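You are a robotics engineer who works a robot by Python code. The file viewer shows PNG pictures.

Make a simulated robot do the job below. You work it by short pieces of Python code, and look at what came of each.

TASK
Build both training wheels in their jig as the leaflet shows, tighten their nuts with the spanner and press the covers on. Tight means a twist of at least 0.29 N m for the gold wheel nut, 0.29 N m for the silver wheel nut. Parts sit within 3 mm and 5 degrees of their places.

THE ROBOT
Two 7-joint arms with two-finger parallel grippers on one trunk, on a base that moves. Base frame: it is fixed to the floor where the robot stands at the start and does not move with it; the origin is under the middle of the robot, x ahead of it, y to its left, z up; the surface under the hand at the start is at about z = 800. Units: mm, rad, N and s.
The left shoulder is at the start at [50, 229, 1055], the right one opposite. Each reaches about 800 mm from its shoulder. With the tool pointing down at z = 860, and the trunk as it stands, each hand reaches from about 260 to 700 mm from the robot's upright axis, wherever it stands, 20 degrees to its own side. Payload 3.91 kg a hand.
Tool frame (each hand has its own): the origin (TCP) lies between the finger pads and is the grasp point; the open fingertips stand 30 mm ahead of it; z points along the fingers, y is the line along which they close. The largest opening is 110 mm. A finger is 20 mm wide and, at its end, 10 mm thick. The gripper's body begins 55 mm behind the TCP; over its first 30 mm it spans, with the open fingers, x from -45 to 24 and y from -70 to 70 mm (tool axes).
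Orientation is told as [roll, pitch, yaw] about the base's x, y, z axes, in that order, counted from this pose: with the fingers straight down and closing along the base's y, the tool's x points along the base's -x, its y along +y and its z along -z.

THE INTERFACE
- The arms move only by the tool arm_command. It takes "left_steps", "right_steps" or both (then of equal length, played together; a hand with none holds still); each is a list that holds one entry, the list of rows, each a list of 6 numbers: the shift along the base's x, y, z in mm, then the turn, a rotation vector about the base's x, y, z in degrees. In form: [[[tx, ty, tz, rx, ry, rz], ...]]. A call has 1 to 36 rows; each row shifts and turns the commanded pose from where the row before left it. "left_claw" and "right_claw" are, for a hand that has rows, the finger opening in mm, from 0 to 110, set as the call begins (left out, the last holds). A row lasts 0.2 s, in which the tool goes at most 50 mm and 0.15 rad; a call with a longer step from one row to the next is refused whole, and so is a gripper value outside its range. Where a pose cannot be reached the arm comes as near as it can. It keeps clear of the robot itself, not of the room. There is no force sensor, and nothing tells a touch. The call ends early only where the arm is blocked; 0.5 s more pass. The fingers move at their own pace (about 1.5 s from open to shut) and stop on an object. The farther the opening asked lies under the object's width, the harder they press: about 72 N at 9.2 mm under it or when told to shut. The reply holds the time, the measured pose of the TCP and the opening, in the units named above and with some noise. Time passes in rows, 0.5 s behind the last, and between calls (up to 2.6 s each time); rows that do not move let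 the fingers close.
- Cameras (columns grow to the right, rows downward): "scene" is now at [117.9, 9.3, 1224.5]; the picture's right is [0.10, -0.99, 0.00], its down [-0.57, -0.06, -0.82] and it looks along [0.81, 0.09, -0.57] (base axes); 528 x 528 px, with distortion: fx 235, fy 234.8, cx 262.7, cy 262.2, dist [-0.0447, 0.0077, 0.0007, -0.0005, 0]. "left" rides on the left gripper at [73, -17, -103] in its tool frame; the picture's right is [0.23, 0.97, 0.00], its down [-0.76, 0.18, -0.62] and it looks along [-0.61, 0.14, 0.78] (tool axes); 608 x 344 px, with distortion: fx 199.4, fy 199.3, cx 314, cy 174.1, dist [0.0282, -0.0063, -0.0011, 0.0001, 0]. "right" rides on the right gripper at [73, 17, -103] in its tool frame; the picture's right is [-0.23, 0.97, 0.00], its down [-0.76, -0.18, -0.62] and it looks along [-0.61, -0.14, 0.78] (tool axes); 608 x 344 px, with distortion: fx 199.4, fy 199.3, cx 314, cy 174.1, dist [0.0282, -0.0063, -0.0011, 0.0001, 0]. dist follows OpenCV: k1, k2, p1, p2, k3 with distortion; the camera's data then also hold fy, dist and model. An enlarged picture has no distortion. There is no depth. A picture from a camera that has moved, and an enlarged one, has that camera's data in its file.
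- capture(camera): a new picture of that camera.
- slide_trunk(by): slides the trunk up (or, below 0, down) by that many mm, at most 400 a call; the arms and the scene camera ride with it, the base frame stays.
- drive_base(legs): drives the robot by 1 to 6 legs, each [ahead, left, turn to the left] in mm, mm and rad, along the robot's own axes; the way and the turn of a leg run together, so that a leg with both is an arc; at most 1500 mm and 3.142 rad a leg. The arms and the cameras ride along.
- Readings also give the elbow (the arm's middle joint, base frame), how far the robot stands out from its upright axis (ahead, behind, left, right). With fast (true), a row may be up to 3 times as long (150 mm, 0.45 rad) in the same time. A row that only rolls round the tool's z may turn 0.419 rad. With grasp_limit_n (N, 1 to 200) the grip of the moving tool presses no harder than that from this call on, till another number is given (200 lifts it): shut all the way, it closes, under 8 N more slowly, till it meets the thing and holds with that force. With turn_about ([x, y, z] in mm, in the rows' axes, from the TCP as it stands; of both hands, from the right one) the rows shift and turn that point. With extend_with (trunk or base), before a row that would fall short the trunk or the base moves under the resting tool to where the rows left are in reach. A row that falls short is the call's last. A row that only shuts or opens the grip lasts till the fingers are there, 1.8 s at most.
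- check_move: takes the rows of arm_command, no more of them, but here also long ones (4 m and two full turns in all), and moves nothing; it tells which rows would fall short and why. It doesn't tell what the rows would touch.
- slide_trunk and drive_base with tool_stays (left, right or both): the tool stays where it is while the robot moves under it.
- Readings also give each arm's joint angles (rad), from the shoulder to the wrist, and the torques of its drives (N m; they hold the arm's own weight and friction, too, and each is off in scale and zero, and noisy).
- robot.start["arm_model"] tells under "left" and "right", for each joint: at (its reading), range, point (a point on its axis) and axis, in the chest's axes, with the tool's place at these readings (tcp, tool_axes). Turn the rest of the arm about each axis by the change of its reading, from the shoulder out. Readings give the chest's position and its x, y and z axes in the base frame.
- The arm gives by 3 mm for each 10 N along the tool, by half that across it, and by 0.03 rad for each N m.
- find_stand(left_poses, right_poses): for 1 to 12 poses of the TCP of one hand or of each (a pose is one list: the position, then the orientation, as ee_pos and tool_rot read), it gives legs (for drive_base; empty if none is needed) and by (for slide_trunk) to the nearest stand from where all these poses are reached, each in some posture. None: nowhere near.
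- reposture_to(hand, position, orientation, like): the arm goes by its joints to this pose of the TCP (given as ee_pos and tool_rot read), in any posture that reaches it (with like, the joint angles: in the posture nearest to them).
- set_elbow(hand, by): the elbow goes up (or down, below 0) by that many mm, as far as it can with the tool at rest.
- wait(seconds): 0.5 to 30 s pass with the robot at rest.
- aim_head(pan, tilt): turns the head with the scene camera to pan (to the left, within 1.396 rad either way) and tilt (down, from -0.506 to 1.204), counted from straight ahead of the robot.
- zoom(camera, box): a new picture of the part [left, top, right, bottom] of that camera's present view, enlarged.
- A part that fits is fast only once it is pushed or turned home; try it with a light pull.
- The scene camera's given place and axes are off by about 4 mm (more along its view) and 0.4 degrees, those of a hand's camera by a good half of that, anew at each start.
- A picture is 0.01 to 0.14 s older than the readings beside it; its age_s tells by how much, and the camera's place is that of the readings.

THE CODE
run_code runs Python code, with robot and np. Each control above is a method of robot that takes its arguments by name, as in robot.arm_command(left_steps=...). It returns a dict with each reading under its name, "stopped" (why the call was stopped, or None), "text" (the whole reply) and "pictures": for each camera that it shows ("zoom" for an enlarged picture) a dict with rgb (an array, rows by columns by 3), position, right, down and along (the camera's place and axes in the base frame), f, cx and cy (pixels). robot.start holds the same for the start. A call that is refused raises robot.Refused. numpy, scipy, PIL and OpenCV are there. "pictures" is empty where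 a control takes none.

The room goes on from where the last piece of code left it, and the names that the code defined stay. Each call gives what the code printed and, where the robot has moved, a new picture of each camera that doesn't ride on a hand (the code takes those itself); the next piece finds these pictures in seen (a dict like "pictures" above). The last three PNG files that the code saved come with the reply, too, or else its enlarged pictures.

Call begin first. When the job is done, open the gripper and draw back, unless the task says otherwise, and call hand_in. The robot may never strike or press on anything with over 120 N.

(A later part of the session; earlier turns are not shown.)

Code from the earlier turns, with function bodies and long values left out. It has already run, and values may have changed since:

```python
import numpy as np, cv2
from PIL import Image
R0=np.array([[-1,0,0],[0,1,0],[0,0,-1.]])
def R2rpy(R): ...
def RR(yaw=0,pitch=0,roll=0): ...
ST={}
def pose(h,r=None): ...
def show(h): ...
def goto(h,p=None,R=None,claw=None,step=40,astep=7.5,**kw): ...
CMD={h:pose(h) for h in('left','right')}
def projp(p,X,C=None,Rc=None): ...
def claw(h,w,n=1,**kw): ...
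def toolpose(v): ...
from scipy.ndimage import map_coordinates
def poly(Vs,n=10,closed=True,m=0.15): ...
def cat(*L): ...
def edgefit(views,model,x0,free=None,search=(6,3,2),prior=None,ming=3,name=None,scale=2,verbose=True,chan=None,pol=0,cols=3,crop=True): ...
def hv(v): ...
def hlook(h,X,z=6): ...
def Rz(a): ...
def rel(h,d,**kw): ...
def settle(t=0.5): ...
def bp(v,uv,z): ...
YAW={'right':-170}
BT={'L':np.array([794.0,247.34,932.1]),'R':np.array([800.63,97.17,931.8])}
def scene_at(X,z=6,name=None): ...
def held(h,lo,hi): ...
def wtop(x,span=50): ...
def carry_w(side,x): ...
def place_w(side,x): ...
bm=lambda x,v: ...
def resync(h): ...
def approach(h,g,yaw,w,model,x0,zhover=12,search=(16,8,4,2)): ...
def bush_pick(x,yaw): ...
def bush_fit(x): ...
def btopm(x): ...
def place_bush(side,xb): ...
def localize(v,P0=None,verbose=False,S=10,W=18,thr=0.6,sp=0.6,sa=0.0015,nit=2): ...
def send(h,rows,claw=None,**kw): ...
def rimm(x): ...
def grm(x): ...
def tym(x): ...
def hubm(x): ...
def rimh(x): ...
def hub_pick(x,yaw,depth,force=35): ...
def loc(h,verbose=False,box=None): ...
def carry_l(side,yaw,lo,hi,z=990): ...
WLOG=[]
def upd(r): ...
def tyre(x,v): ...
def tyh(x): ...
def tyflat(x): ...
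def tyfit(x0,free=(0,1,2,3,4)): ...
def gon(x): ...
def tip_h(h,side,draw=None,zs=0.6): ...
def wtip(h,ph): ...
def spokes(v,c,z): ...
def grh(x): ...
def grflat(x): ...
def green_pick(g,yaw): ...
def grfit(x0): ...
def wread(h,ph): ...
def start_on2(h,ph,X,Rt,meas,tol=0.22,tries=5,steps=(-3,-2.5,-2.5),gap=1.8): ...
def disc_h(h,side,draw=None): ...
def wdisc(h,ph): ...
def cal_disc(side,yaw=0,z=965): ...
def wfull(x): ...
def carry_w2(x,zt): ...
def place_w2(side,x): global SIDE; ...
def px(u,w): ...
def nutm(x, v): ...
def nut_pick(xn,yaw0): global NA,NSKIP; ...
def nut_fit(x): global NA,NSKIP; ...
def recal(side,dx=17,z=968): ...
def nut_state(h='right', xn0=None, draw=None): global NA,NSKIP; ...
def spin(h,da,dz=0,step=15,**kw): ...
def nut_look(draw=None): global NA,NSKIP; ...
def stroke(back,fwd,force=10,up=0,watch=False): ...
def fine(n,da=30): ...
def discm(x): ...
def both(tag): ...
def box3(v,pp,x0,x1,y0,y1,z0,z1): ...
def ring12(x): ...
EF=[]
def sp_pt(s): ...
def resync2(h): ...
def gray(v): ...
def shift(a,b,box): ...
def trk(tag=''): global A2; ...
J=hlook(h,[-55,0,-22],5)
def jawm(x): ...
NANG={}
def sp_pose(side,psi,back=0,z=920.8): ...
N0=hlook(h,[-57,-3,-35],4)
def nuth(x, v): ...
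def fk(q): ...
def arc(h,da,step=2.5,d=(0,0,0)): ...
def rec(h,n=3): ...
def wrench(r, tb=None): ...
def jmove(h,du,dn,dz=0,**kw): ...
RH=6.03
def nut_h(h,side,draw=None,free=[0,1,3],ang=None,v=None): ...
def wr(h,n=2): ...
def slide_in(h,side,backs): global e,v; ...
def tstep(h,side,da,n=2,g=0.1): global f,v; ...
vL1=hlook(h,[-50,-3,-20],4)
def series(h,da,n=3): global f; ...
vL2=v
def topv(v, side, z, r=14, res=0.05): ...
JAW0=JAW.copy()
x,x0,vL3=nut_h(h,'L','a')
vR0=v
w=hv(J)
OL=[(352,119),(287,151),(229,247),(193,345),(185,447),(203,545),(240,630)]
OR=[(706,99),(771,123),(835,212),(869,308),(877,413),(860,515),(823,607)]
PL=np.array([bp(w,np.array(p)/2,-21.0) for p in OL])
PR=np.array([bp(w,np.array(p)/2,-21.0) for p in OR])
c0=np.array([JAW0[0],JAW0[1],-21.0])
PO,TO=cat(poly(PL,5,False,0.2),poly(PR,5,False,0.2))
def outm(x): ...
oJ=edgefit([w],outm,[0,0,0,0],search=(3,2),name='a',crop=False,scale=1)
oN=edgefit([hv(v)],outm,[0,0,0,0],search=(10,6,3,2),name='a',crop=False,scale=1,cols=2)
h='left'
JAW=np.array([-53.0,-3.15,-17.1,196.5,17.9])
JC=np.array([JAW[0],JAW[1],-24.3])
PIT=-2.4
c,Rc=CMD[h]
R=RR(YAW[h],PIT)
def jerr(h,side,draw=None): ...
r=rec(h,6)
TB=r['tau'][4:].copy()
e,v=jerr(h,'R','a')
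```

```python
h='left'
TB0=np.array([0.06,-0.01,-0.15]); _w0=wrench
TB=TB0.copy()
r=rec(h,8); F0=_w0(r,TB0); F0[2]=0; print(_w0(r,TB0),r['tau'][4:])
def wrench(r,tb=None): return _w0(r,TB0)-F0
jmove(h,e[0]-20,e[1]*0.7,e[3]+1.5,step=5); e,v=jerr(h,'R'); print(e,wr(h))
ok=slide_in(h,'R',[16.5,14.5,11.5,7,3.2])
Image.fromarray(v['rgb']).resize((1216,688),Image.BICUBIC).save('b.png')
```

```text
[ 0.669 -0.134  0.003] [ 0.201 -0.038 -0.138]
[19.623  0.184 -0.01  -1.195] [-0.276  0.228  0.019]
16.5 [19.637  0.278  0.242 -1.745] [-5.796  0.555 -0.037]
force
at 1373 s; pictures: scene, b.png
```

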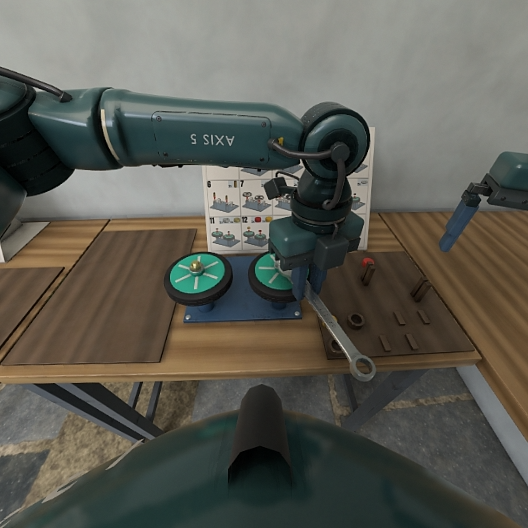

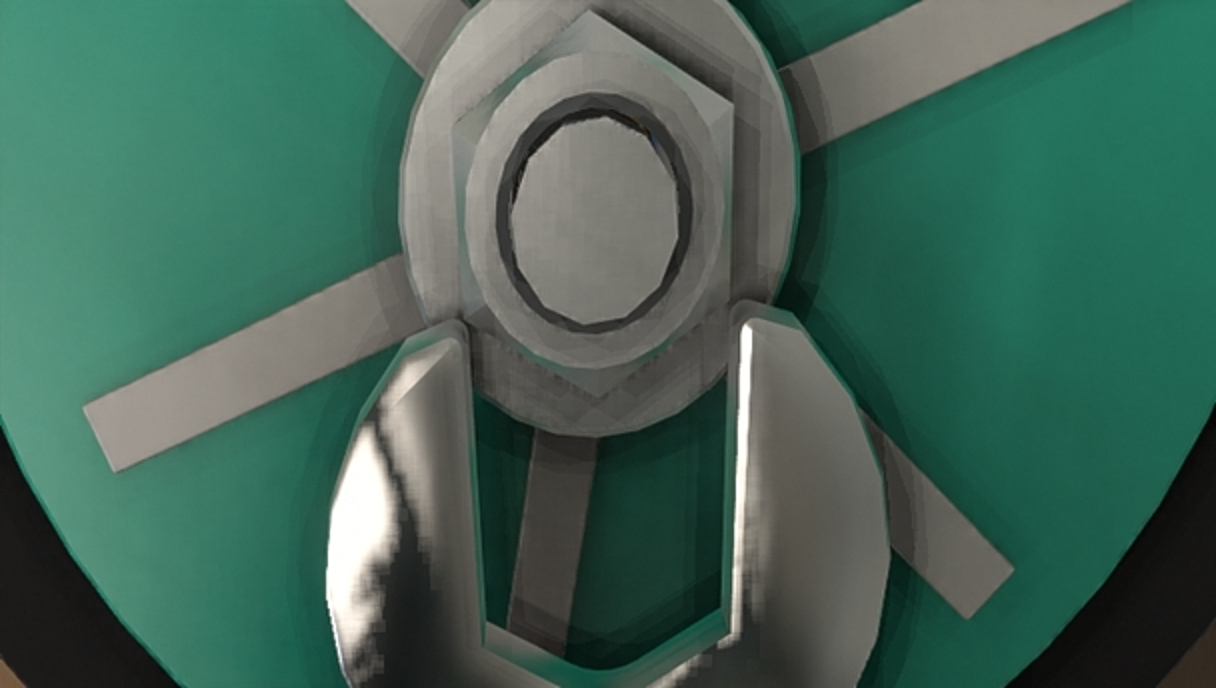

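```python
h='left'
jmove(h,-3.3,0.4,step=3); e,v=jerr(h,'R'); print(e,wr(h))
for k in range(4):
    if abs(e[1]+0.05)<0.13: break
    jmove(h,0,0.8*(e[1]+0.05),step=3); e,v=jerr(h,'R'); print(e)
jmove(h,e[0]-17.5,0,step=3); e,v=jerr(h,'R'); f=wr(h); print(e,f)
Image.fromarray(v['rgb']).resize((1216,688),Image.BICUBIC).save('b.png')
```

```text
[19.614  0.207 -0.301 -1.616] [ 0.207 -0.137 -0.042]
[20.159  0.189  0.069 -1.269]
[20.179  0.176  0.059 -1.271]
[20.174  0.169  0.018 -1.27 ]
[20.156  0.178  0.027 -1.27 ]
[17.736 -0.044  0.168 -0.94 ] [ 0.172 -0.713 -0.038]
at 1376 s; pictures: scene, b.png
```

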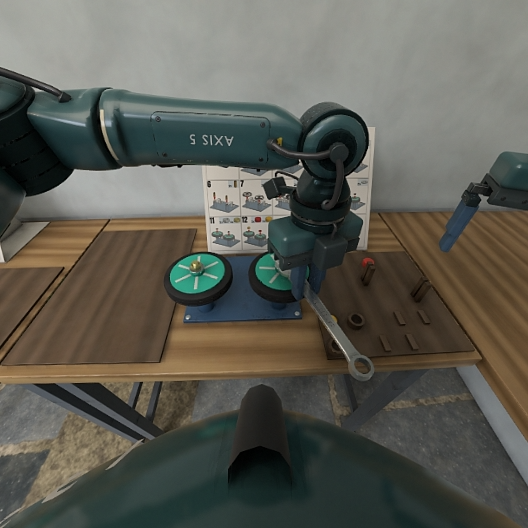

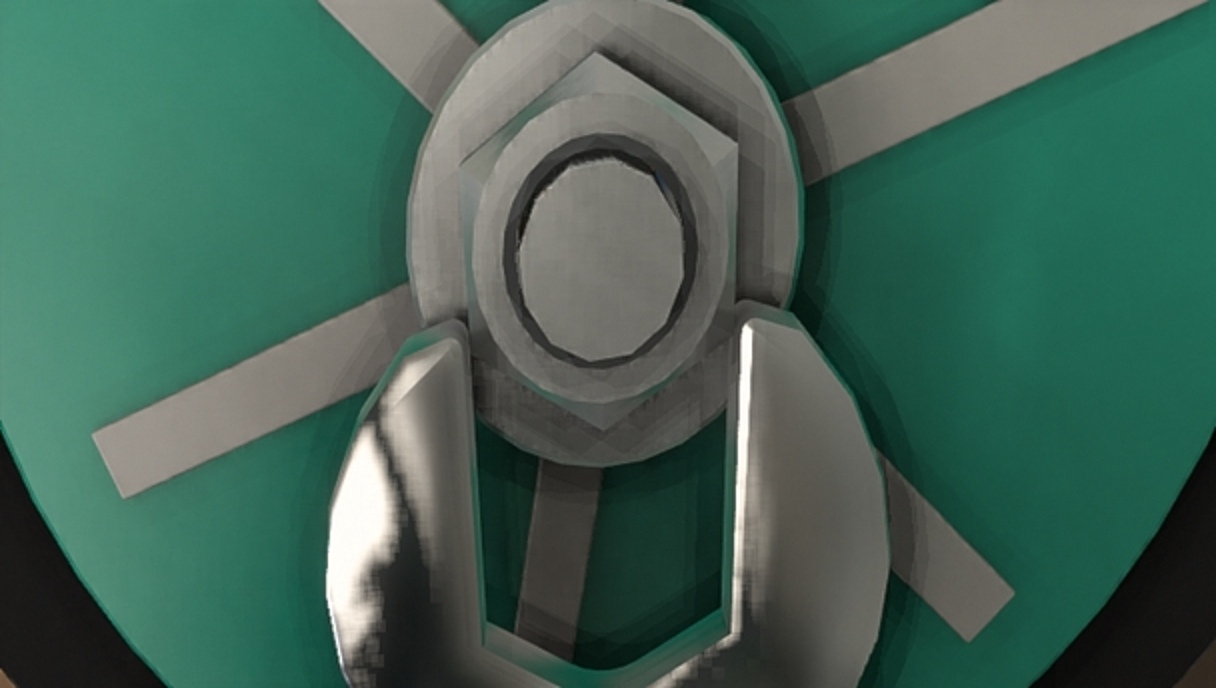

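```python
h='left'
ok=slide_in(h,'R',[14,10,6,3.2])
S={'L':[],'R':[]}
def sstep(h,side,da,step=1.0,wait=2.0,n=5,dz=0):
    global f
    Rw=RR(YAW[h])@R0; d=-0.1*Rw@np.r_[f[:2],0] if np.linalg.norm(f[:2])>1.0 else np.zeros(3); d*=min(1,0.8/(np.linalg.norm(d)+1e-9))
    zj=(pose(h)[0]+pose(h)[1]@R0@JC)[2]; d[2]=np.clip(0.5*(921.4-zj),-0.5,0.5) if abs(921.4-zj)>0.6 else 0
    arc(h,da,step=step,d=d); r0=rec(h,1); a=wrench(r0); settle(); b=wrench(rec(h,1)); settle(wait); r=rec(h,n); f=wrench(r); held(h,17,20)
    S[side].append((YAW[h],a[2],b[2],f[2]))
    print(round(YAW[h],1),'T now',round(a[2],2),round(b[2],2),'rest',round(f[2],3),'F',f[:2].round(1),'drz',round(r0['dr'][2],2),round(r['dr'][2],2),'z',round(zj,1),r['w']); return a[2]
f=wr(h)
if ok:
    for da in (-5,-5,-10,-10,-10,-10):
        T=sstep(h,'R',da)
        if abs(T)>0.6 or np.linalg.norm(f[:2])>8: break
v=hlook(h,[-50,-3,-20],4)
Image.fromarray(v['rgb']).resize((1216,688),Image.BICUBIC).save('b.png')
```

```text
14 [13.964 -0.031  0.106 -0.41 ] [ 0.031 -0.658  0.01 ]
10 [ 9.821 -0.571 -0.1   -1.076] [ 0.06  -0.513  0.038]
6 [ 5.507 -0.589 -0.196 -1.553] [ 0.179 -0.325 -0.027]
3.2 [ 3.462  0.176 -0.257 -1.651] [-0.224  0.513 -0.011]
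196.8 T now -0.18 -0.05 rest -0.048 F [-1.8  1.8] drz 0.5 0.39 z 921.2 19.0
191.8 T now -0.22 -0.04 rest -0.065 F [-1.6  0.3] drz 0.35 0.46 z 921.8 19.0
181.8 T now -0.24 -0.12 rest -0.09 F [-1.5  1.7] drz 0.2 0.15 z 921.2 19.0
171.8 T now -0.26 -0.13 rest -0.098 F [-0.8  1.8] drz 0.62 0.57 z 921.2 19.0
161.8 T now -0.25 -0.08 rest -0.083 F [-2.   1.6] drz 0.37 0.26 z 922.2 19.0
151.8 T now -0.1 -0.03 rest -0.078 F [-0.8  1. ] drz -0.0 0.11 z 921.8 19.0
at 1421 s; pictures: scene, b.png
```

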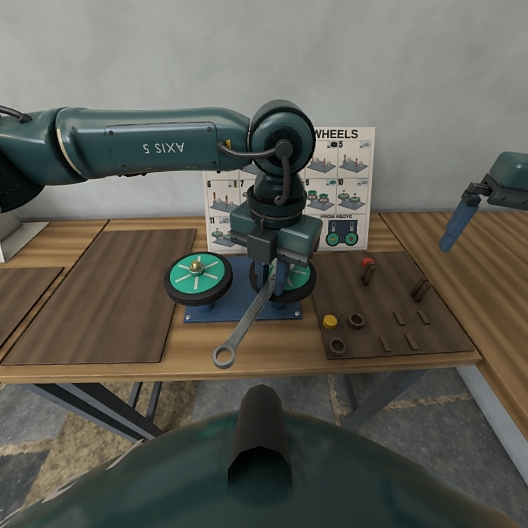

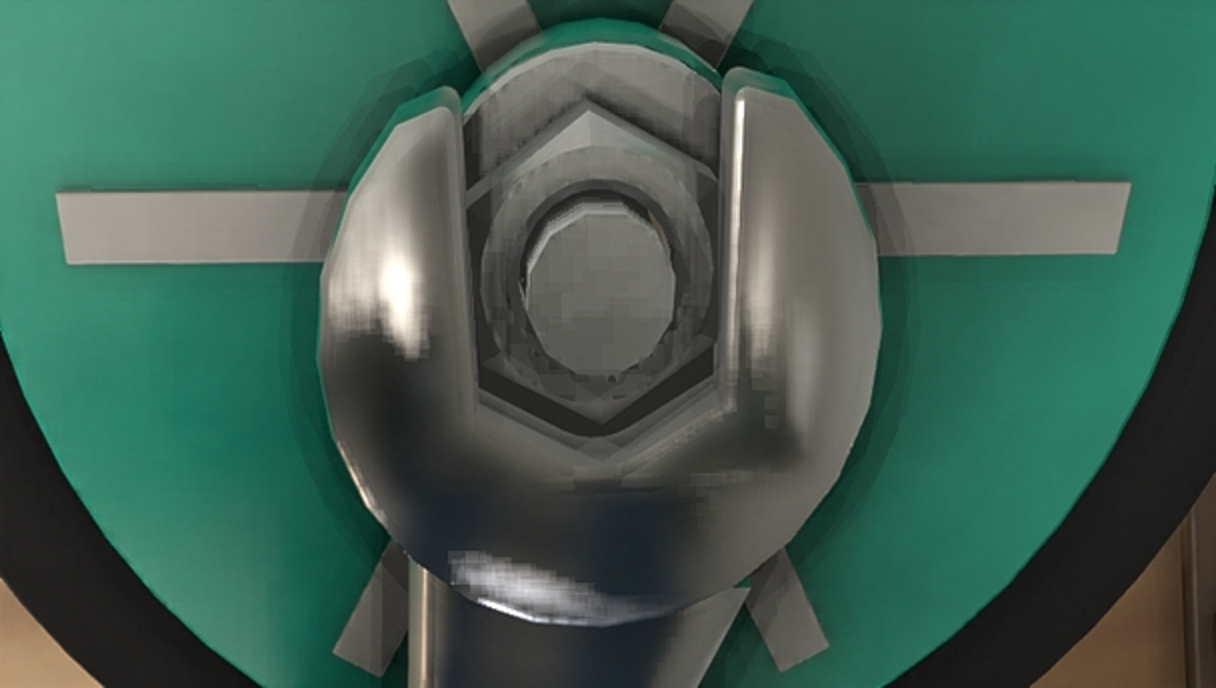

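```python
h='left'
for da in (-10,-10,-10,-10):
    T=sstep(h,'R',da)
    if abs(T)>0.6 or np.linalg.norm(f[:2])>8: break
v=hlook(h,[-50,-3,-20],4)
Image.fromarray(v['rgb']).resize((1216,688),Image.BICUBIC).save('b.png')
s1=scene_at((BT['L']+BT['R'])/2-[20,0,15],3,'a')
```

```text
141.8 T now -0.04 -0.02 rest -0.085 F [-1.   1.2] drz 0.26 0.32 z 920.5 19.0
131.8 T now -0.14 -0.16 rest -0.107 F [-0.8  1.9] drz 0.17 0.12 z 921.3 19.0
121.8 T now -0.32 -0.06 rest -0.099 F [-0.   3.9] drz 0.38 0.2 z 920.7 19.0
111.8 T now -0.3 -0.1 rest -0.102 F [-1.5  1.6] drz 0.46 0.29 z 921.1 19.0
at 1449 s; pictures: scene, b.png, a.png
```

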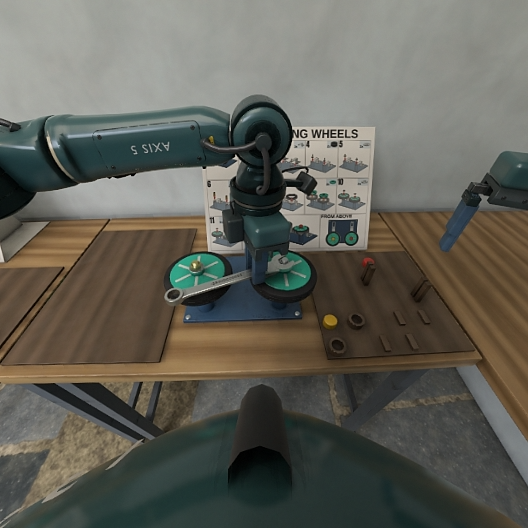

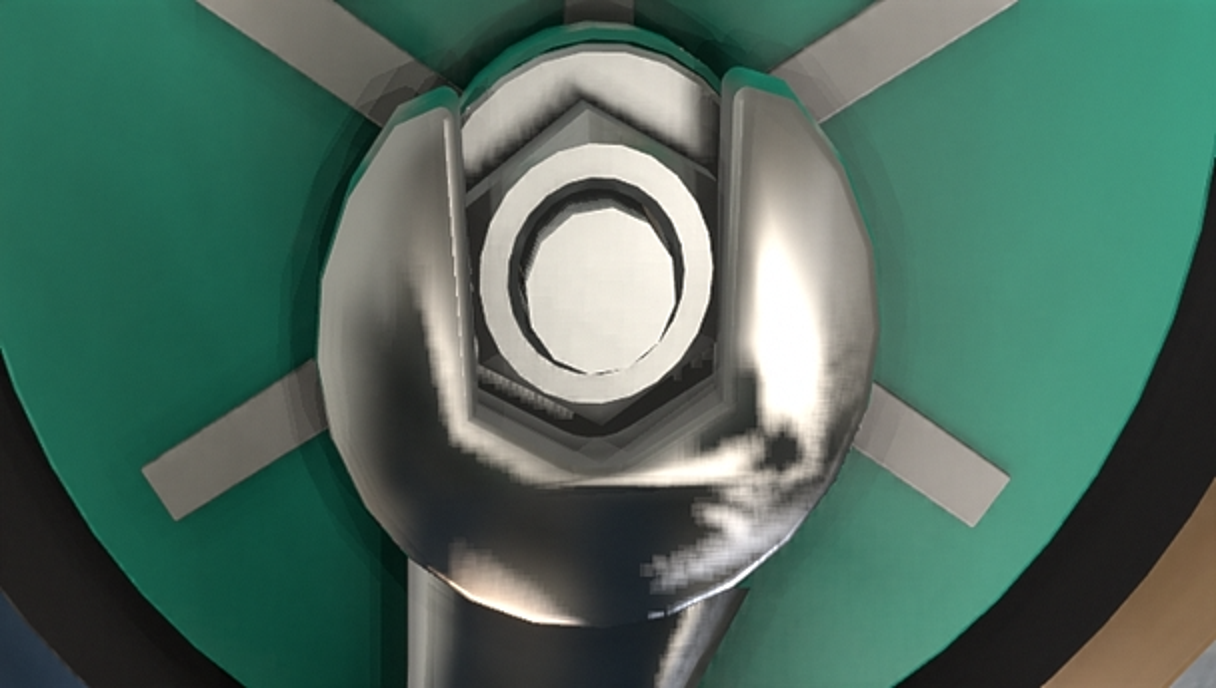

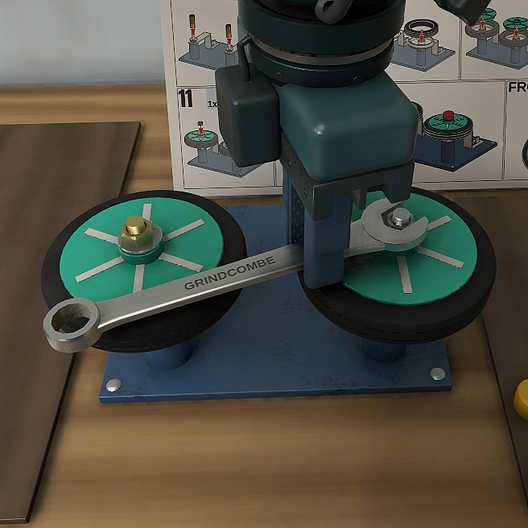

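```python
h='left'
def jaw_off(h,side):
    global f
    NANG[side]=YAW[h]+JAW[3]+2.3
    arc(h,2.8,step=1.5); f=wr(h); print(f)
    for b in (2,3,5,6,6):
        a=np.radians(JAW[3]); n=np.array([-np.sin(a),np.cos(a)]); fn=f[:2]@n
        jmove(h,-b,np.clip(-0.1*fn,-0.5,0.5),step=3); f=wr(h); print(b,f,ST['left_gripper_width'])
        if np.linalg.norm(f[:2])>8: raise RuntimeError('force')
    rel(h,[0,0,21],step=8)
def jaw_check():
    v=hlook(h,[-55,0,-22],5)
    j=edgefit([hv(v)],jawm,JAW,free=[0,1,3],search=(6,3,2),verbose=False); o=edgefit([hv(v)],outm,[0,-0.3,1.5,0],free=[0,1,2],search=(8,5,3,2),verbose=False)
    print('jaw',j,'outline',o); return j,o
def above(h,side,psi,z=942,back=0):
    R=RR(psi,PIT); a=np.radians(psi+JAW[3]); X=np.array([*BT[side][:2],z])-back*np.array([np.cos(a),np.sin(a),0]); return X-R@R0@JC,R
jaw_off(h,'R'); jaw_check()
claw(h,0,grasp_limit_n=72); jaw_check()
jmove(h,19,0,step=8)
psi=NANG['R']-JAW[3]+120; print(psi)
arc(h,psi-YAW[h],step=6); held(h,17,20); resync(h)
p,R=above(h,'R',psi,942,20); goto(h,p,R,step=8); settle(); show(h)
EF.clear(); e,v=jerr(h,'R','a'); print(e); jaw_check()
```

```text
[-0.414  2.059  0.053]
2 [-0.386  2.14   0.012] 19.0
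3 [ 0.083  2.217 -0.02 ] 19.0
5 [0.024 2.495 0.   ] 19.0
6 [ 0.057  1.734 -0.081] 19.0
6 [-0.138  0.317  0.028] 19.0
jaw [-52.389  -2.959 -17.1   195.888  17.9  ] outline [-0.072 -0.4    2.627  0.   ]
jaw [-52.39   -2.959 -17.1   195.876  17.9  ] outline [-0.086 -0.404  2.619  0.   ]
234.13393029696357
  resync [ 0.885  1.24  -0.718] [0.12 0.27 0.03]
left [766.  35. 967.] [  -0.286   -2.464 -125.822] w 19.0 q [ 1.97 -0.01 -1.69  1.49 -1.13  1.46  2.4 ] t 1465.0
fit [-72.812  -8.938 -36.598 438.191  17.      6.03 ] n 84 med px 0.12 inl 0.96
[ 19.802   0.26    1.691 -21.094]
jaw [-52.433  -2.797 -17.1   195.818  17.9  ] outline [-0.734 -0.337  5.52   0.   ]
at 1465 s; pictures: scene, a.png
```

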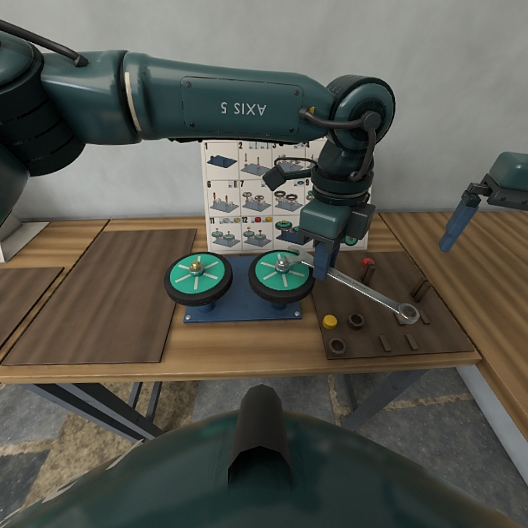

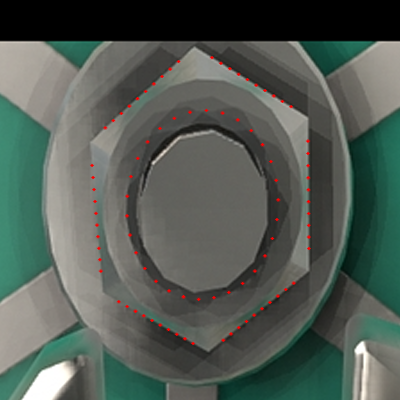

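```python
h='left'
v=hlook(h,[-55,0,-22],5); EF.clear()
j=edgefit([hv(v)],jawm,JAW,free=[0,1,3],search=(6,3,2),name='a',crop=False,scale=1)
o=edgefit([hv(v)],outm,[0,-0.3,2.5,0],free=[0,1,2],search=(3,2),name='a',crop=False,scale=1,cols=2)
print(edgefit([hv(J)],outm,[0,0,0,0],free=[0,1,2],search=(3,2)))
Image.fromarray(v['rgb']).resize((1216,688),Image.BICUBIC).save('b.png')
```

```text
fit [-52.432  -2.787 -17.1   195.9    17.9  ] n 41 med px 0.4 inl 0.88
fit [ 0.066 -0.135  4.052  0.   ] n 34 med px 0.64 inl 0.62
fit [ 0.227 -0.057 -0.777  0.   ] n 50 med px 0.44 inl 0.86
[ 0.227 -0.057 -0.777  0.   ]
at 1465 s; pictures: a.png, b.png
```

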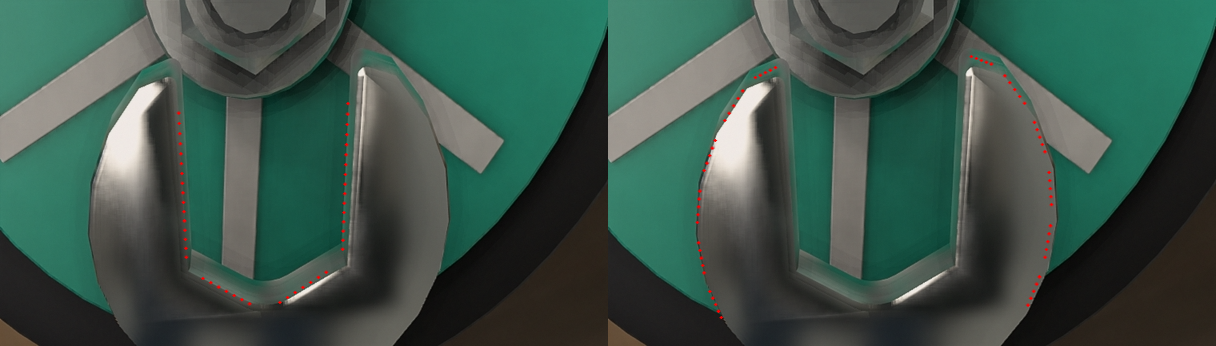

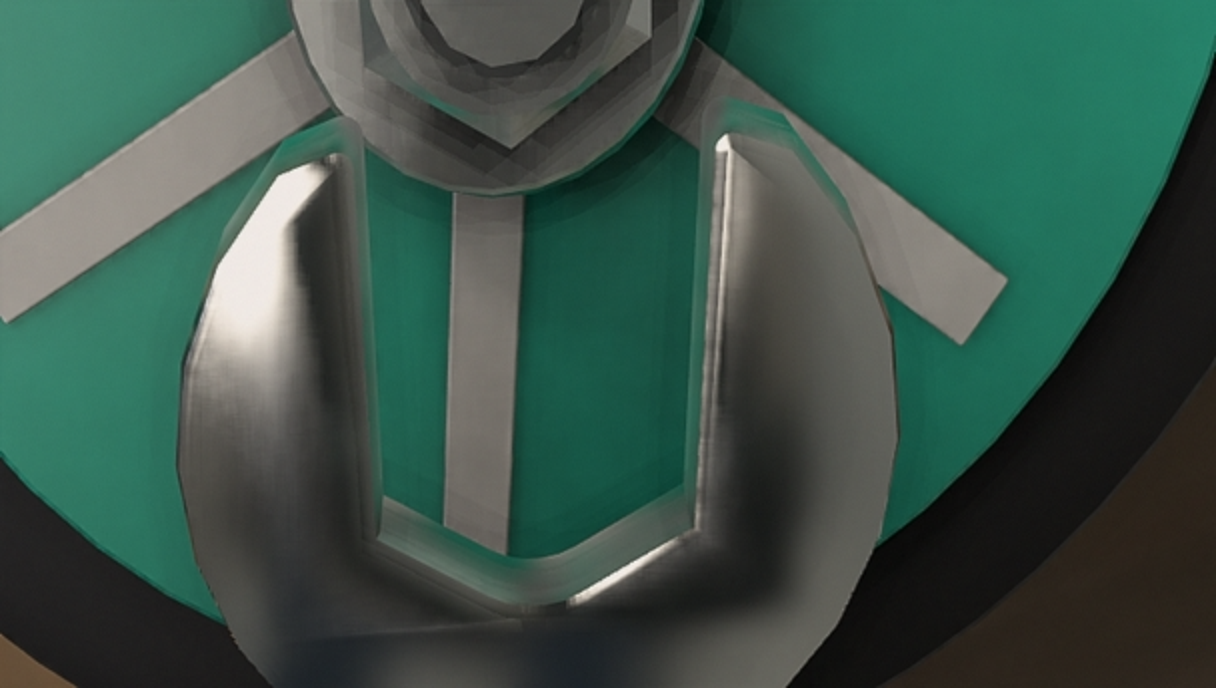

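```python
h='left'
p,R=pose(h)
s1=scene_at(p+R@R0@np.array([40,0,-24.]),2.6,'a')
s2=scene_at(p+R@R0@np.array([-15,0,-24.]),6,'b')
def onplane(v,uv,p,R):
    C,Rc=v['P']; d=Rc@np.array([(uv[0]-v['cx'])/v['f'],(uv[1]-v['cy'])/v['f'],1]); A=R0@R.T; c=A@(C-p); d=A@d
    return c+d*(0-c[1])/d[1]
for X in ([-53,-3,-17],[131,0,-17],[131,0,-35]): print(X,projp(s1,p+R@R0@np.array(X,float),*s1['P']))
```

```text
[-53, -3, -17] [[124.03 202.67]]
[131, 0, -17] [[425.198 322.669]]
[131, 0, -35] [[412.541 343.115]]
at 1465 s; pictures: a.png, b.png
```

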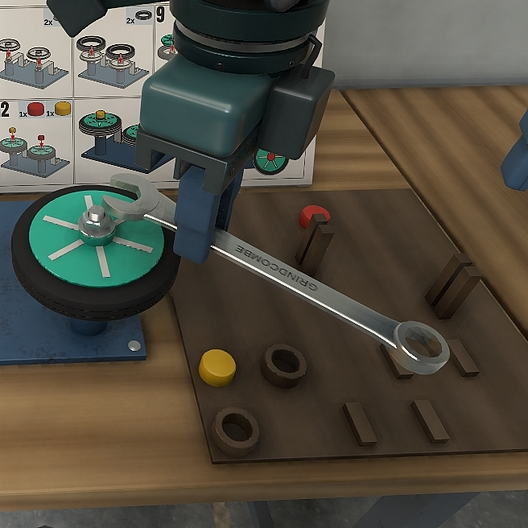

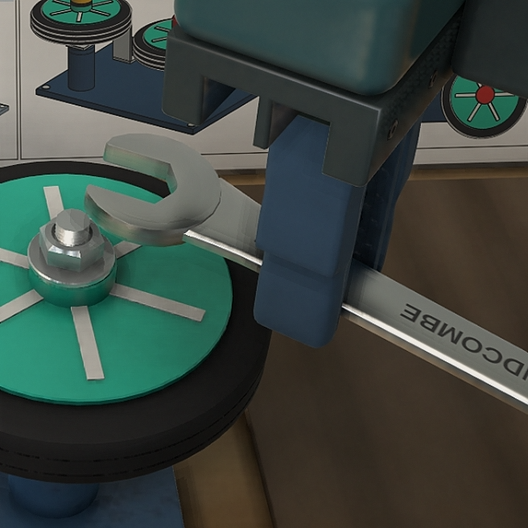

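```python
h='left'
def setpitch(h,pit,jc):
    global PIT,JC
    PIT=pit; JC=np.array(jc,float); c,Rc=CMD[h]; R=RR(YAW[h],PIT); goto(h,c+Rc@R0@JC-R@R0@JC,R,step=3,astep=2)
setpitch(h,-7.0,[-52.4,-3.0,-20.8])
def lv(v):
    p,R=toolpose(v); yaw=np.degrees(R2rpy(R))[2]; Q=Rz(yaw); w=dict(v); w['P']=(Q.T@(v['P'][0]-p),Q.T@v['P'][1]); return w,p,R,Q,yaw
def nut_l(h,side,draw=None,v=None):
    if v is None:
        p,R=pose(h); v=hlook(h,R0@R.T@(BT[side]-[0,0,4]-p)+[6,0,0],4)
    w,p,R,Q,yaw=lv(v); x0=Q.T@(BT[side]-[0,0,4.3]-p); best=None
    g=cv2.GaussianBlur(v['rgb'].astype(np.float32).sum(2),(0,0),1.0); t=np.linspace(0,2*np.pi,48,endpoint=False); cs=np.c_[np.cos(t),np.sin(t),0*t]
    for dx in np.arange(-3,3.1,0.3):
        for dy in np.arange(-3,3.1,0.3):
            c=x0+[dx,dy,0]; s=[]
            for r in (5.55,6.7):
                u=projp(w,c+r*cs,*w['P']); s.append(map_coordinates(g,[u[:,1],u[:,0]],order=1,mode='nearest'))
            sc=np.mean(np.tanh((s[1]-s[0])/80))
            if best is None or sc>best[0]: best=(sc,c)
    x=edgefit([w],nuth,[*best[1],NANG[side]-yaw,17,RH],free=[0,1,3],search=(6,3,2),name=draw,verbose=bool(draw))
    return x,x0,v
def jerr(h,side,draw=None):
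    x,x0,v=nut_l(h,side,draw); w,p,R,Q,yaw=lv(v); j=Q.T@R@R0@JC; d=x[:2]-j[:2]
    a=np.radians(JAW[3]); u=np.array([np.cos(a),np.sin(a)]); n=np.array([-u[1],u[0]]); NANG[side]=x[3]+yaw
    return np.array([d@u,d@n,(x[3]-JAW[3]+30)%60-30,920-(p[2]+j[2])]),v
def jaw_fit(h,draw='a'):
    v=hlook(h,[-55,0,-18],5); w,p,R,Q,yaw=lv(v); j=Q.T@R@R0@JC
    o=edgefit([w],outm,[j[0]-JAW0[0],j[1]-JAW0[1],j[2]+26.5-0.75,0.5],free=[0,1,2],search=(8,5,3,2),name=draw,crop=False,scale=1,cols=2,verbose=False)
    x=edgefit([w],jawm,[j[0],j[1],j[2]+7.2,JAW[3],17.9],free=[0,1,3],search=(5,3,2),name=draw,crop=False,scale=1,cols=2,verbose=False)
    print('model',j,'outline',o[:3]+[JAW0[0]-0.2,JAW0[1]+0.1,-26.5+0.75],'inner',x[:4]-[0,0,7.2,0]); return v
EF.clear(); v=jaw_fit(h)
e,v=jerr(h,'R','a'); print(e)
Image.fromarray(v['rgb']).resize((1216,688),Image.BICUBIC).save('b.png')
```

```text
model [-49.344  -3.098 -27.258] outline [-50.696  -2.838 -26.279] inner [-49.882  -3.087 -27.258 197.147]
fit [-69.218  -9.865 -44.66  437.941  17.      6.03 ] n 76 med px 0.19 inl 0.92
[ 20.978   0.844   1.441 -25.053]
at 1466 s; pictures: scene, a.png, b.png
```

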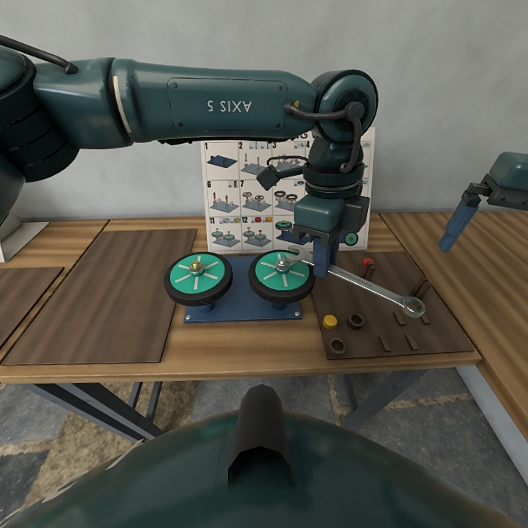

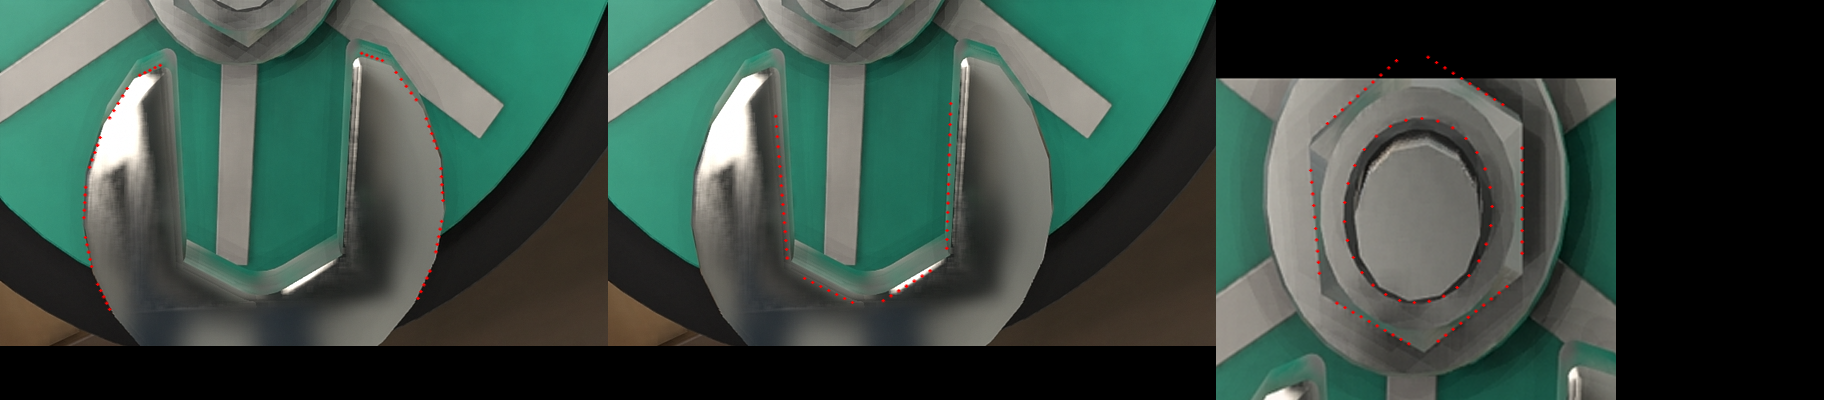

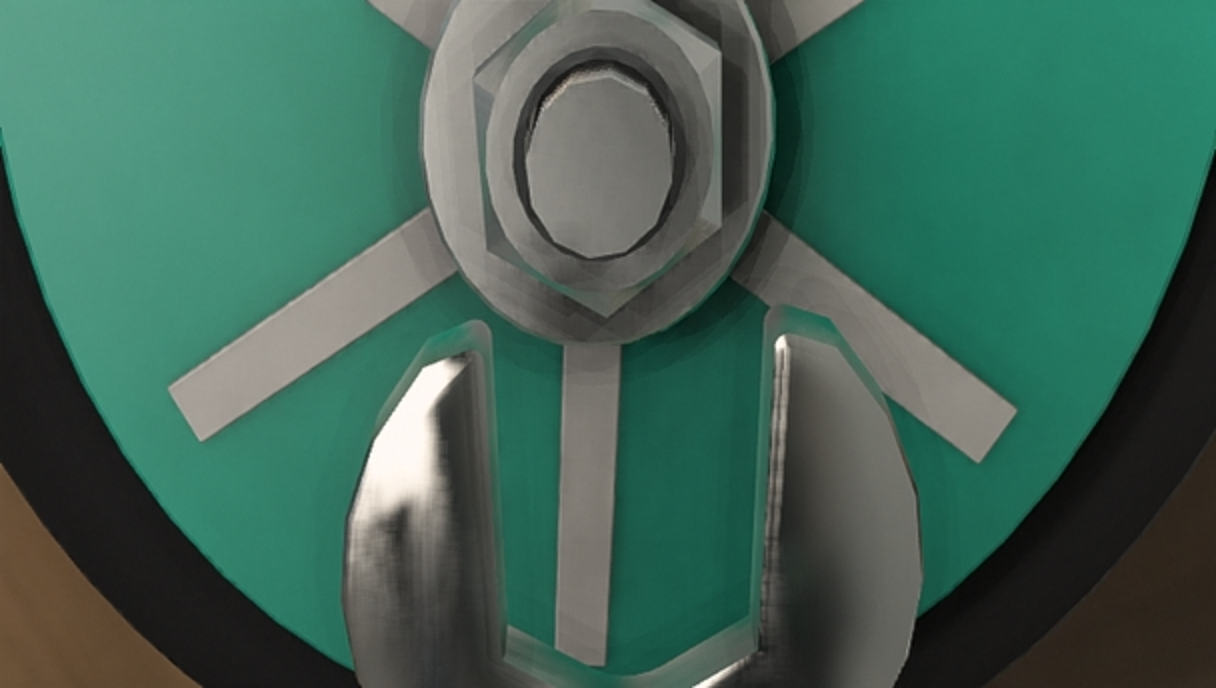

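```python
h='left'
JC=R0@RR(0,PIT).T@np.array([-50.0,-2.8,-26.8]); print(JC, RR(0,PIT)@R0@JC)
JAW[3]=196.3
def wrench0(r):
    A,P,t=fk(r['q']); Q=Rz(r['psi']); X=t+RR(r['psi'],PIT)@R0@JC+[0,0,4]; M=[]
    for i in (4,5,6):
        l=np.cross(A[i],(X-P[i])/1000); M.append([l@Q[:,0],l@Q[:,1],A[i][2]])
    return np.linalg.solve(np.array(M),r['tau'][4:]-TB0)
def wrench(r): return wrench0(r)-F0
e,v=jerr(h,'R'); print(e)
arc(h,e[2]); jmove(h,e[0]-21.5,e[1],e[3]+8,step=5); e,v=jerr(h,'R'); print(e)
F0=wrench0(rec(h,8)); print(F0)
jmove(h,e[0]-21,e[1],e[3]+1.9,step=4); EF.clear(); e,v=jerr(h,'R','a'); print(e,wr(h))
Image.fromarray(v['rgb']).resize((1216,688),Image.BICUBIC).save('b.png')
```

```text
[-52.893  -2.8   -20.507] [-50.   -2.8 -26.8]
[ 20.526   1.259   1.649 -25.28 ]
[21.239 -0.519 -1.152 -8.056]
[ 1.14  -0.258  0.012]
fit [-70.489  -8.485 -21.88  436.085  17.      6.03 ] n 79 med px 0.46 inl 0.86
[21.32  -0.435 -0.215 -2.565] [-0.097  0.227 -0.012]
at 1472 s; pictures: scene, a.png, b.png
```

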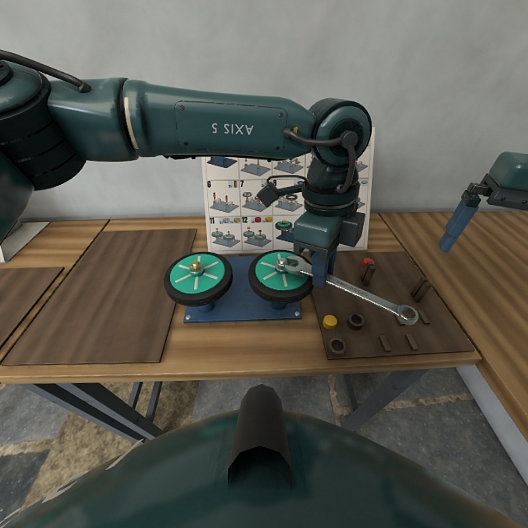

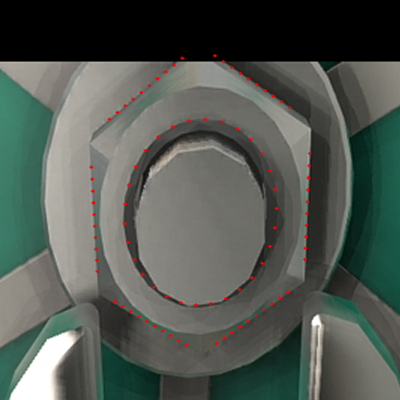

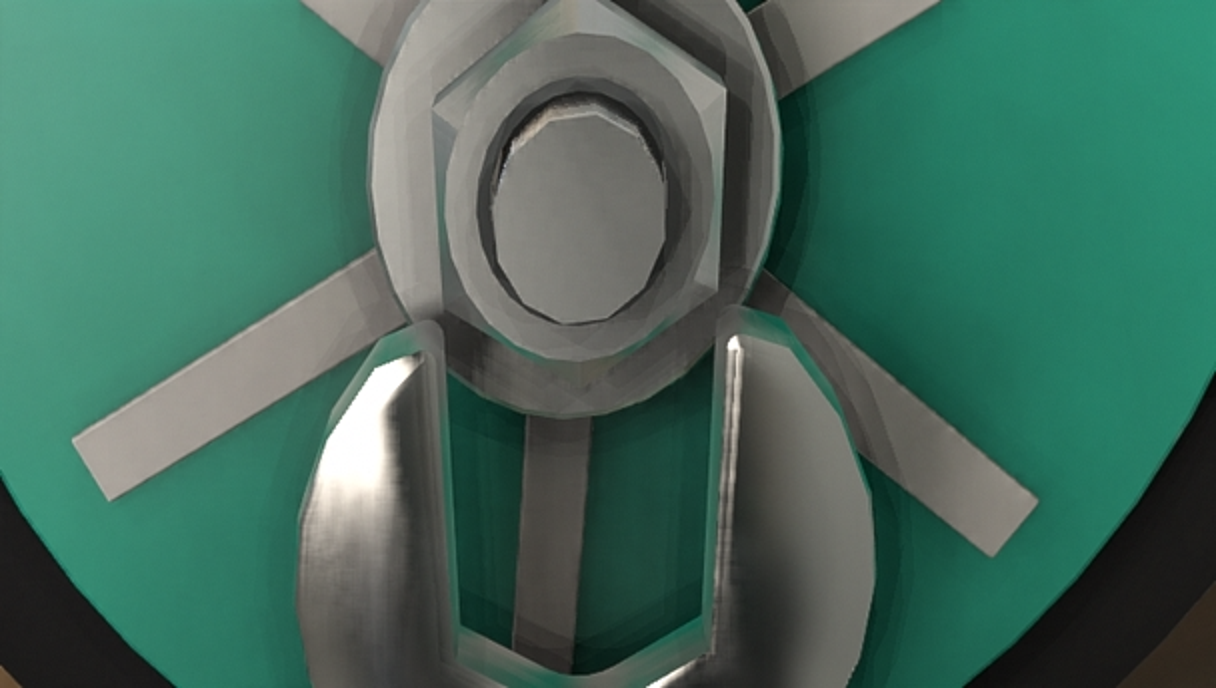

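```python
h='left'
JC=R0@RR(0,PIT).T@np.array([-50.15,-2.3,-26.8])
e,v=jerr(h,'R'); print(e)
jmove(h,e[0]-18,e[1],e[3]+1.8,step=2); e,v=jerr(h,'R'); f=wr(h); print(e,f)
Image.fromarray(v['rgb']).resize((1216,688),Image.BICUBIC).save('b.png')
```

```text
[21.281  0.131 -0.446 -2.579]
[18.208 -0.045 -0.06  -1.215] [ 0.197 -1.098 -0.052]
at 1474 s; pictures: scene, b.png
```

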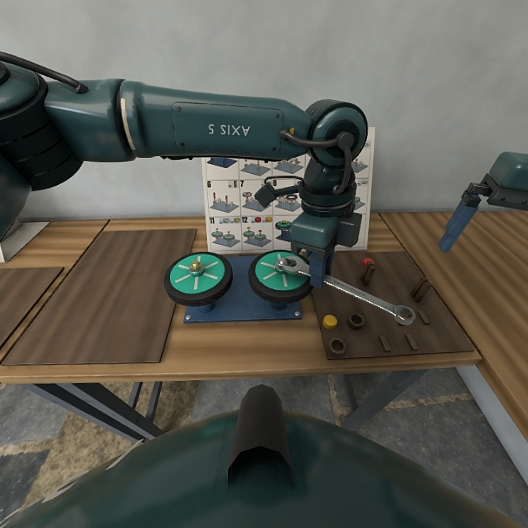

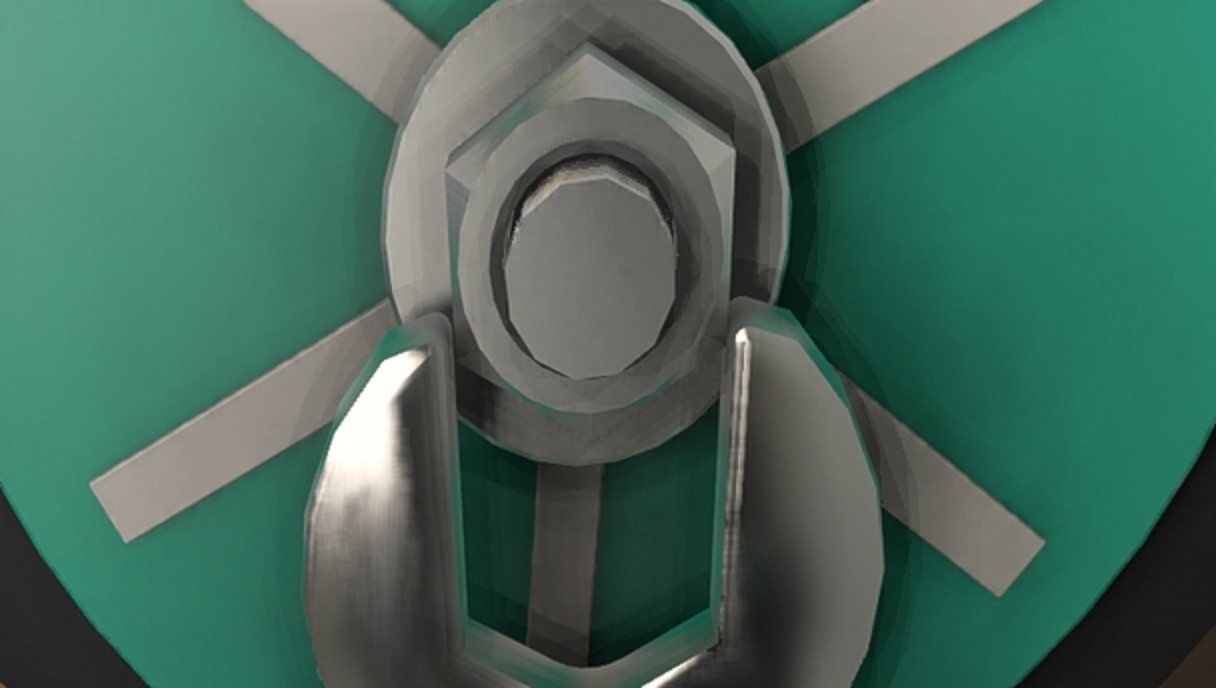

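```python
h='left'
def home(h,side,steps):
    global f,e,v
    for b in steps:
        a=np.radians(JAW[3]); n=np.array([-np.sin(a),np.cos(a)]); fn=f[:2]@n
        jmove(h,b,np.clip(-0.15*fn,-0.4,0.4),step=3); f=wr(h); print(b,f)
        if np.linalg.norm(f[:2])>5: raise RuntimeError('force')
    e,v=jerr(h,side); print(e)
home(h,'R',[4,4,4,e[0]-12-3.0])
for da,st in ((-6,1.0),(-10,0.8),(-10,0.6),(-10,0.5)):
    T=sstep(h,'R',da,step=st)
    if abs(T)>0.75 or np.linalg.norm(f[:2])>8: break
v=hlook(h,[-50,-3,-15],4)
Image.fromarray(v['rgb']).resize((1216,688),Image.BICUBIC).save('b.png')
```

```text
4 [0.117 0.155 0.015]
4 [ 0.225 -0.232 -0.011]
4 [0.098 0.149 0.02 ]
3.207670553946677 [ 0.349 -1.351 -0.02 ]
[ 3.204  0.055 -0.047 -1.058]
229.8 T now -0.37 -0.17 rest -0.086 F [-1.2 -0. ] drz 0.84 0.44 z 920.4 19.0
219.8 T now -0.35 -0.18 rest -0.089 F [-2.6  0.6] drz 0.41 0.24 z 920.9 19.0
209.8 T now -0.45 -0.25 rest -0.16 F [-3.7  1. ] drz 0.67 0.21 z 921.2 19.0
199.8 T now -0.48 -0.27 rest -0.163 F [-5.7  0.7] drz 0.76 0.41 z 921.8 19.0
at 1509 s; pictures: scene, b.png
```

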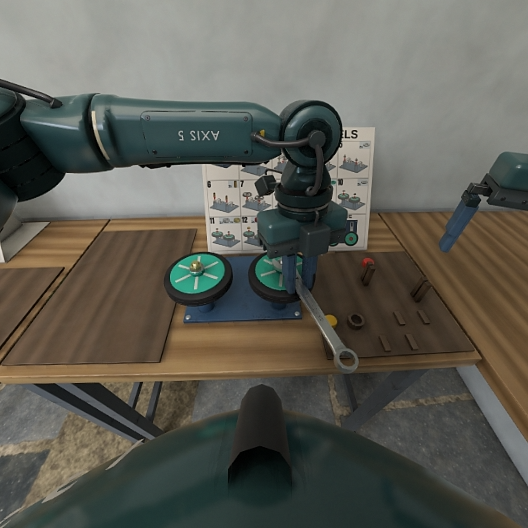

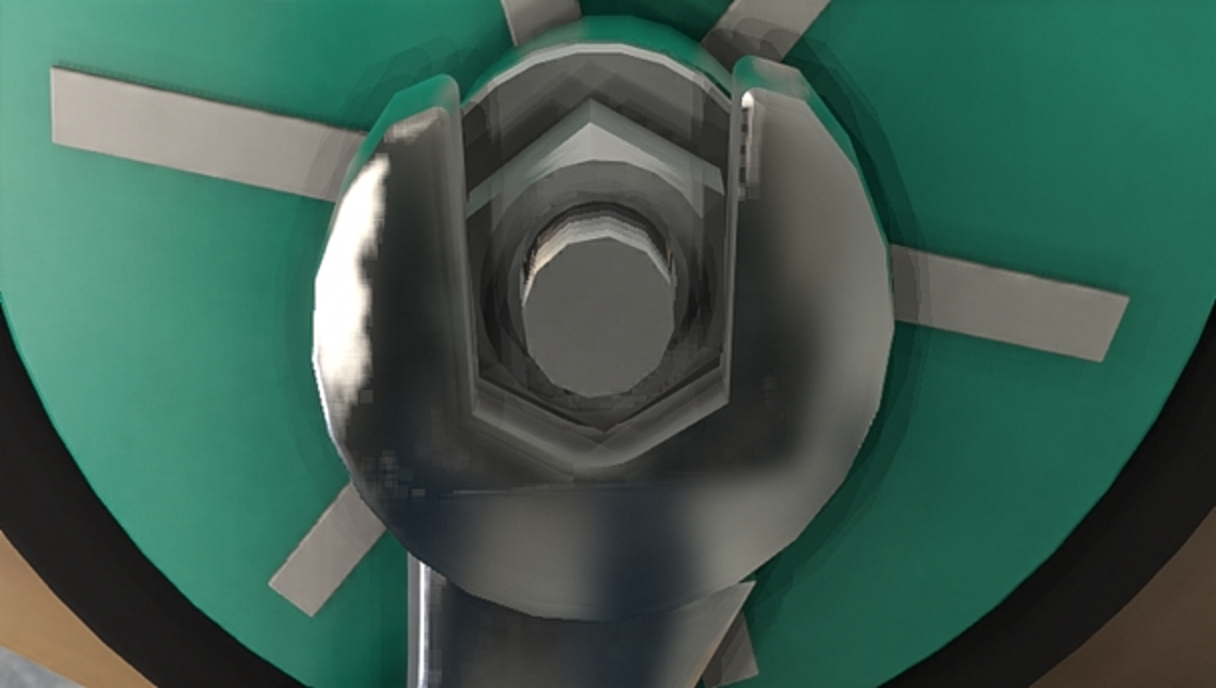

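```python
h='left'
BK=2.2
def arc(h,da,step=2.5,d=(0,0,0)):
    a=np.radians(JAW[3]); c,Rc=CMD[h]; w=Rc@R0@(JC+BK*np.array([np.cos(a),np.sin(a),0])); n=int(np.ceil(abs(da)/step)); rows=[]
    for i in range(n):
        w2=Rz(da/n)@w; rows.append(list(map(float,np.r_[w-w2+np.array(d)/n,0,0,da/n]))); w=w2
    r=send(h,rows); YAW[h]+=da; return r
def sstep(h,side,da,step=1.0,wait=2.5,n=5):
    global f
    Q=Rz(YAW[h]); d=-0.22*Q@np.r_[f[:2],0] if np.linalg.norm(f[:2])>1.0 else np.zeros(3); d*=min(1,1.2/(np.linalg.norm(d)+1e-9))
    zj=(pose(h)[0]+pose(h)[1]@R0@JC)[2]; d[2]=np.clip(0.5*(921.4-zj),-0.5,0.5) if abs(921.4-zj)>0.6 else 0
    arc(h,da,step=step,d=d); r0=rec(h,1); a=wrench(r0); settle(); b=wrench(rec(h,1)); settle(wait); r=rec(h,n); f=wrench(r); held(h,17,20.5)
    S[side].append((YAW[h],a[2],b[2],f[2]))
    print(round(YAW[h],1),'T now',round(a[2],2),round(b[2],2),'rest',round(f[2],3),'F',f[:2].round(1),'drz',round(r0['dr'][2],2),round(r['dr'][2],2),'z',round(zj,1),r['w']); return a[2]
for da,st in ((-8,0.4),(-8,0.35),(-8,0.3),(-8,0.25)):
    T=sstep(h,'R',da,step=st)
    if abs(T)>0.75 or np.linalg.norm(f[:2])>8: break
v=hlook(h,[-50,-3,-15],4)
Image.fromarray(v['rgb']).resize((1216,688),Image.BICUBIC).save('b.png')
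```

```text
191.8 T now -0.51 -0.34 rest -0.077 F [-0.8  1. ] drz 0.79 0.51 z 920.8 19.0
183.8 T now -0.47 -0.28 rest -0.214 F [2.7 2.8] drz 0.37 0.03 z 921.7 19.0
175.8 T now -0.26 -0.25 rest -0.153 F [-0.3  0.5] drz -0.11 -0.06 z 921.5 19.0
167.8 T now -0.47 -0.34 rest -0.248 F [-0.3  2.2] drz 0.66 0.32 z 922.5 19.0
at 1551 s; pictures: scene, b.png
```

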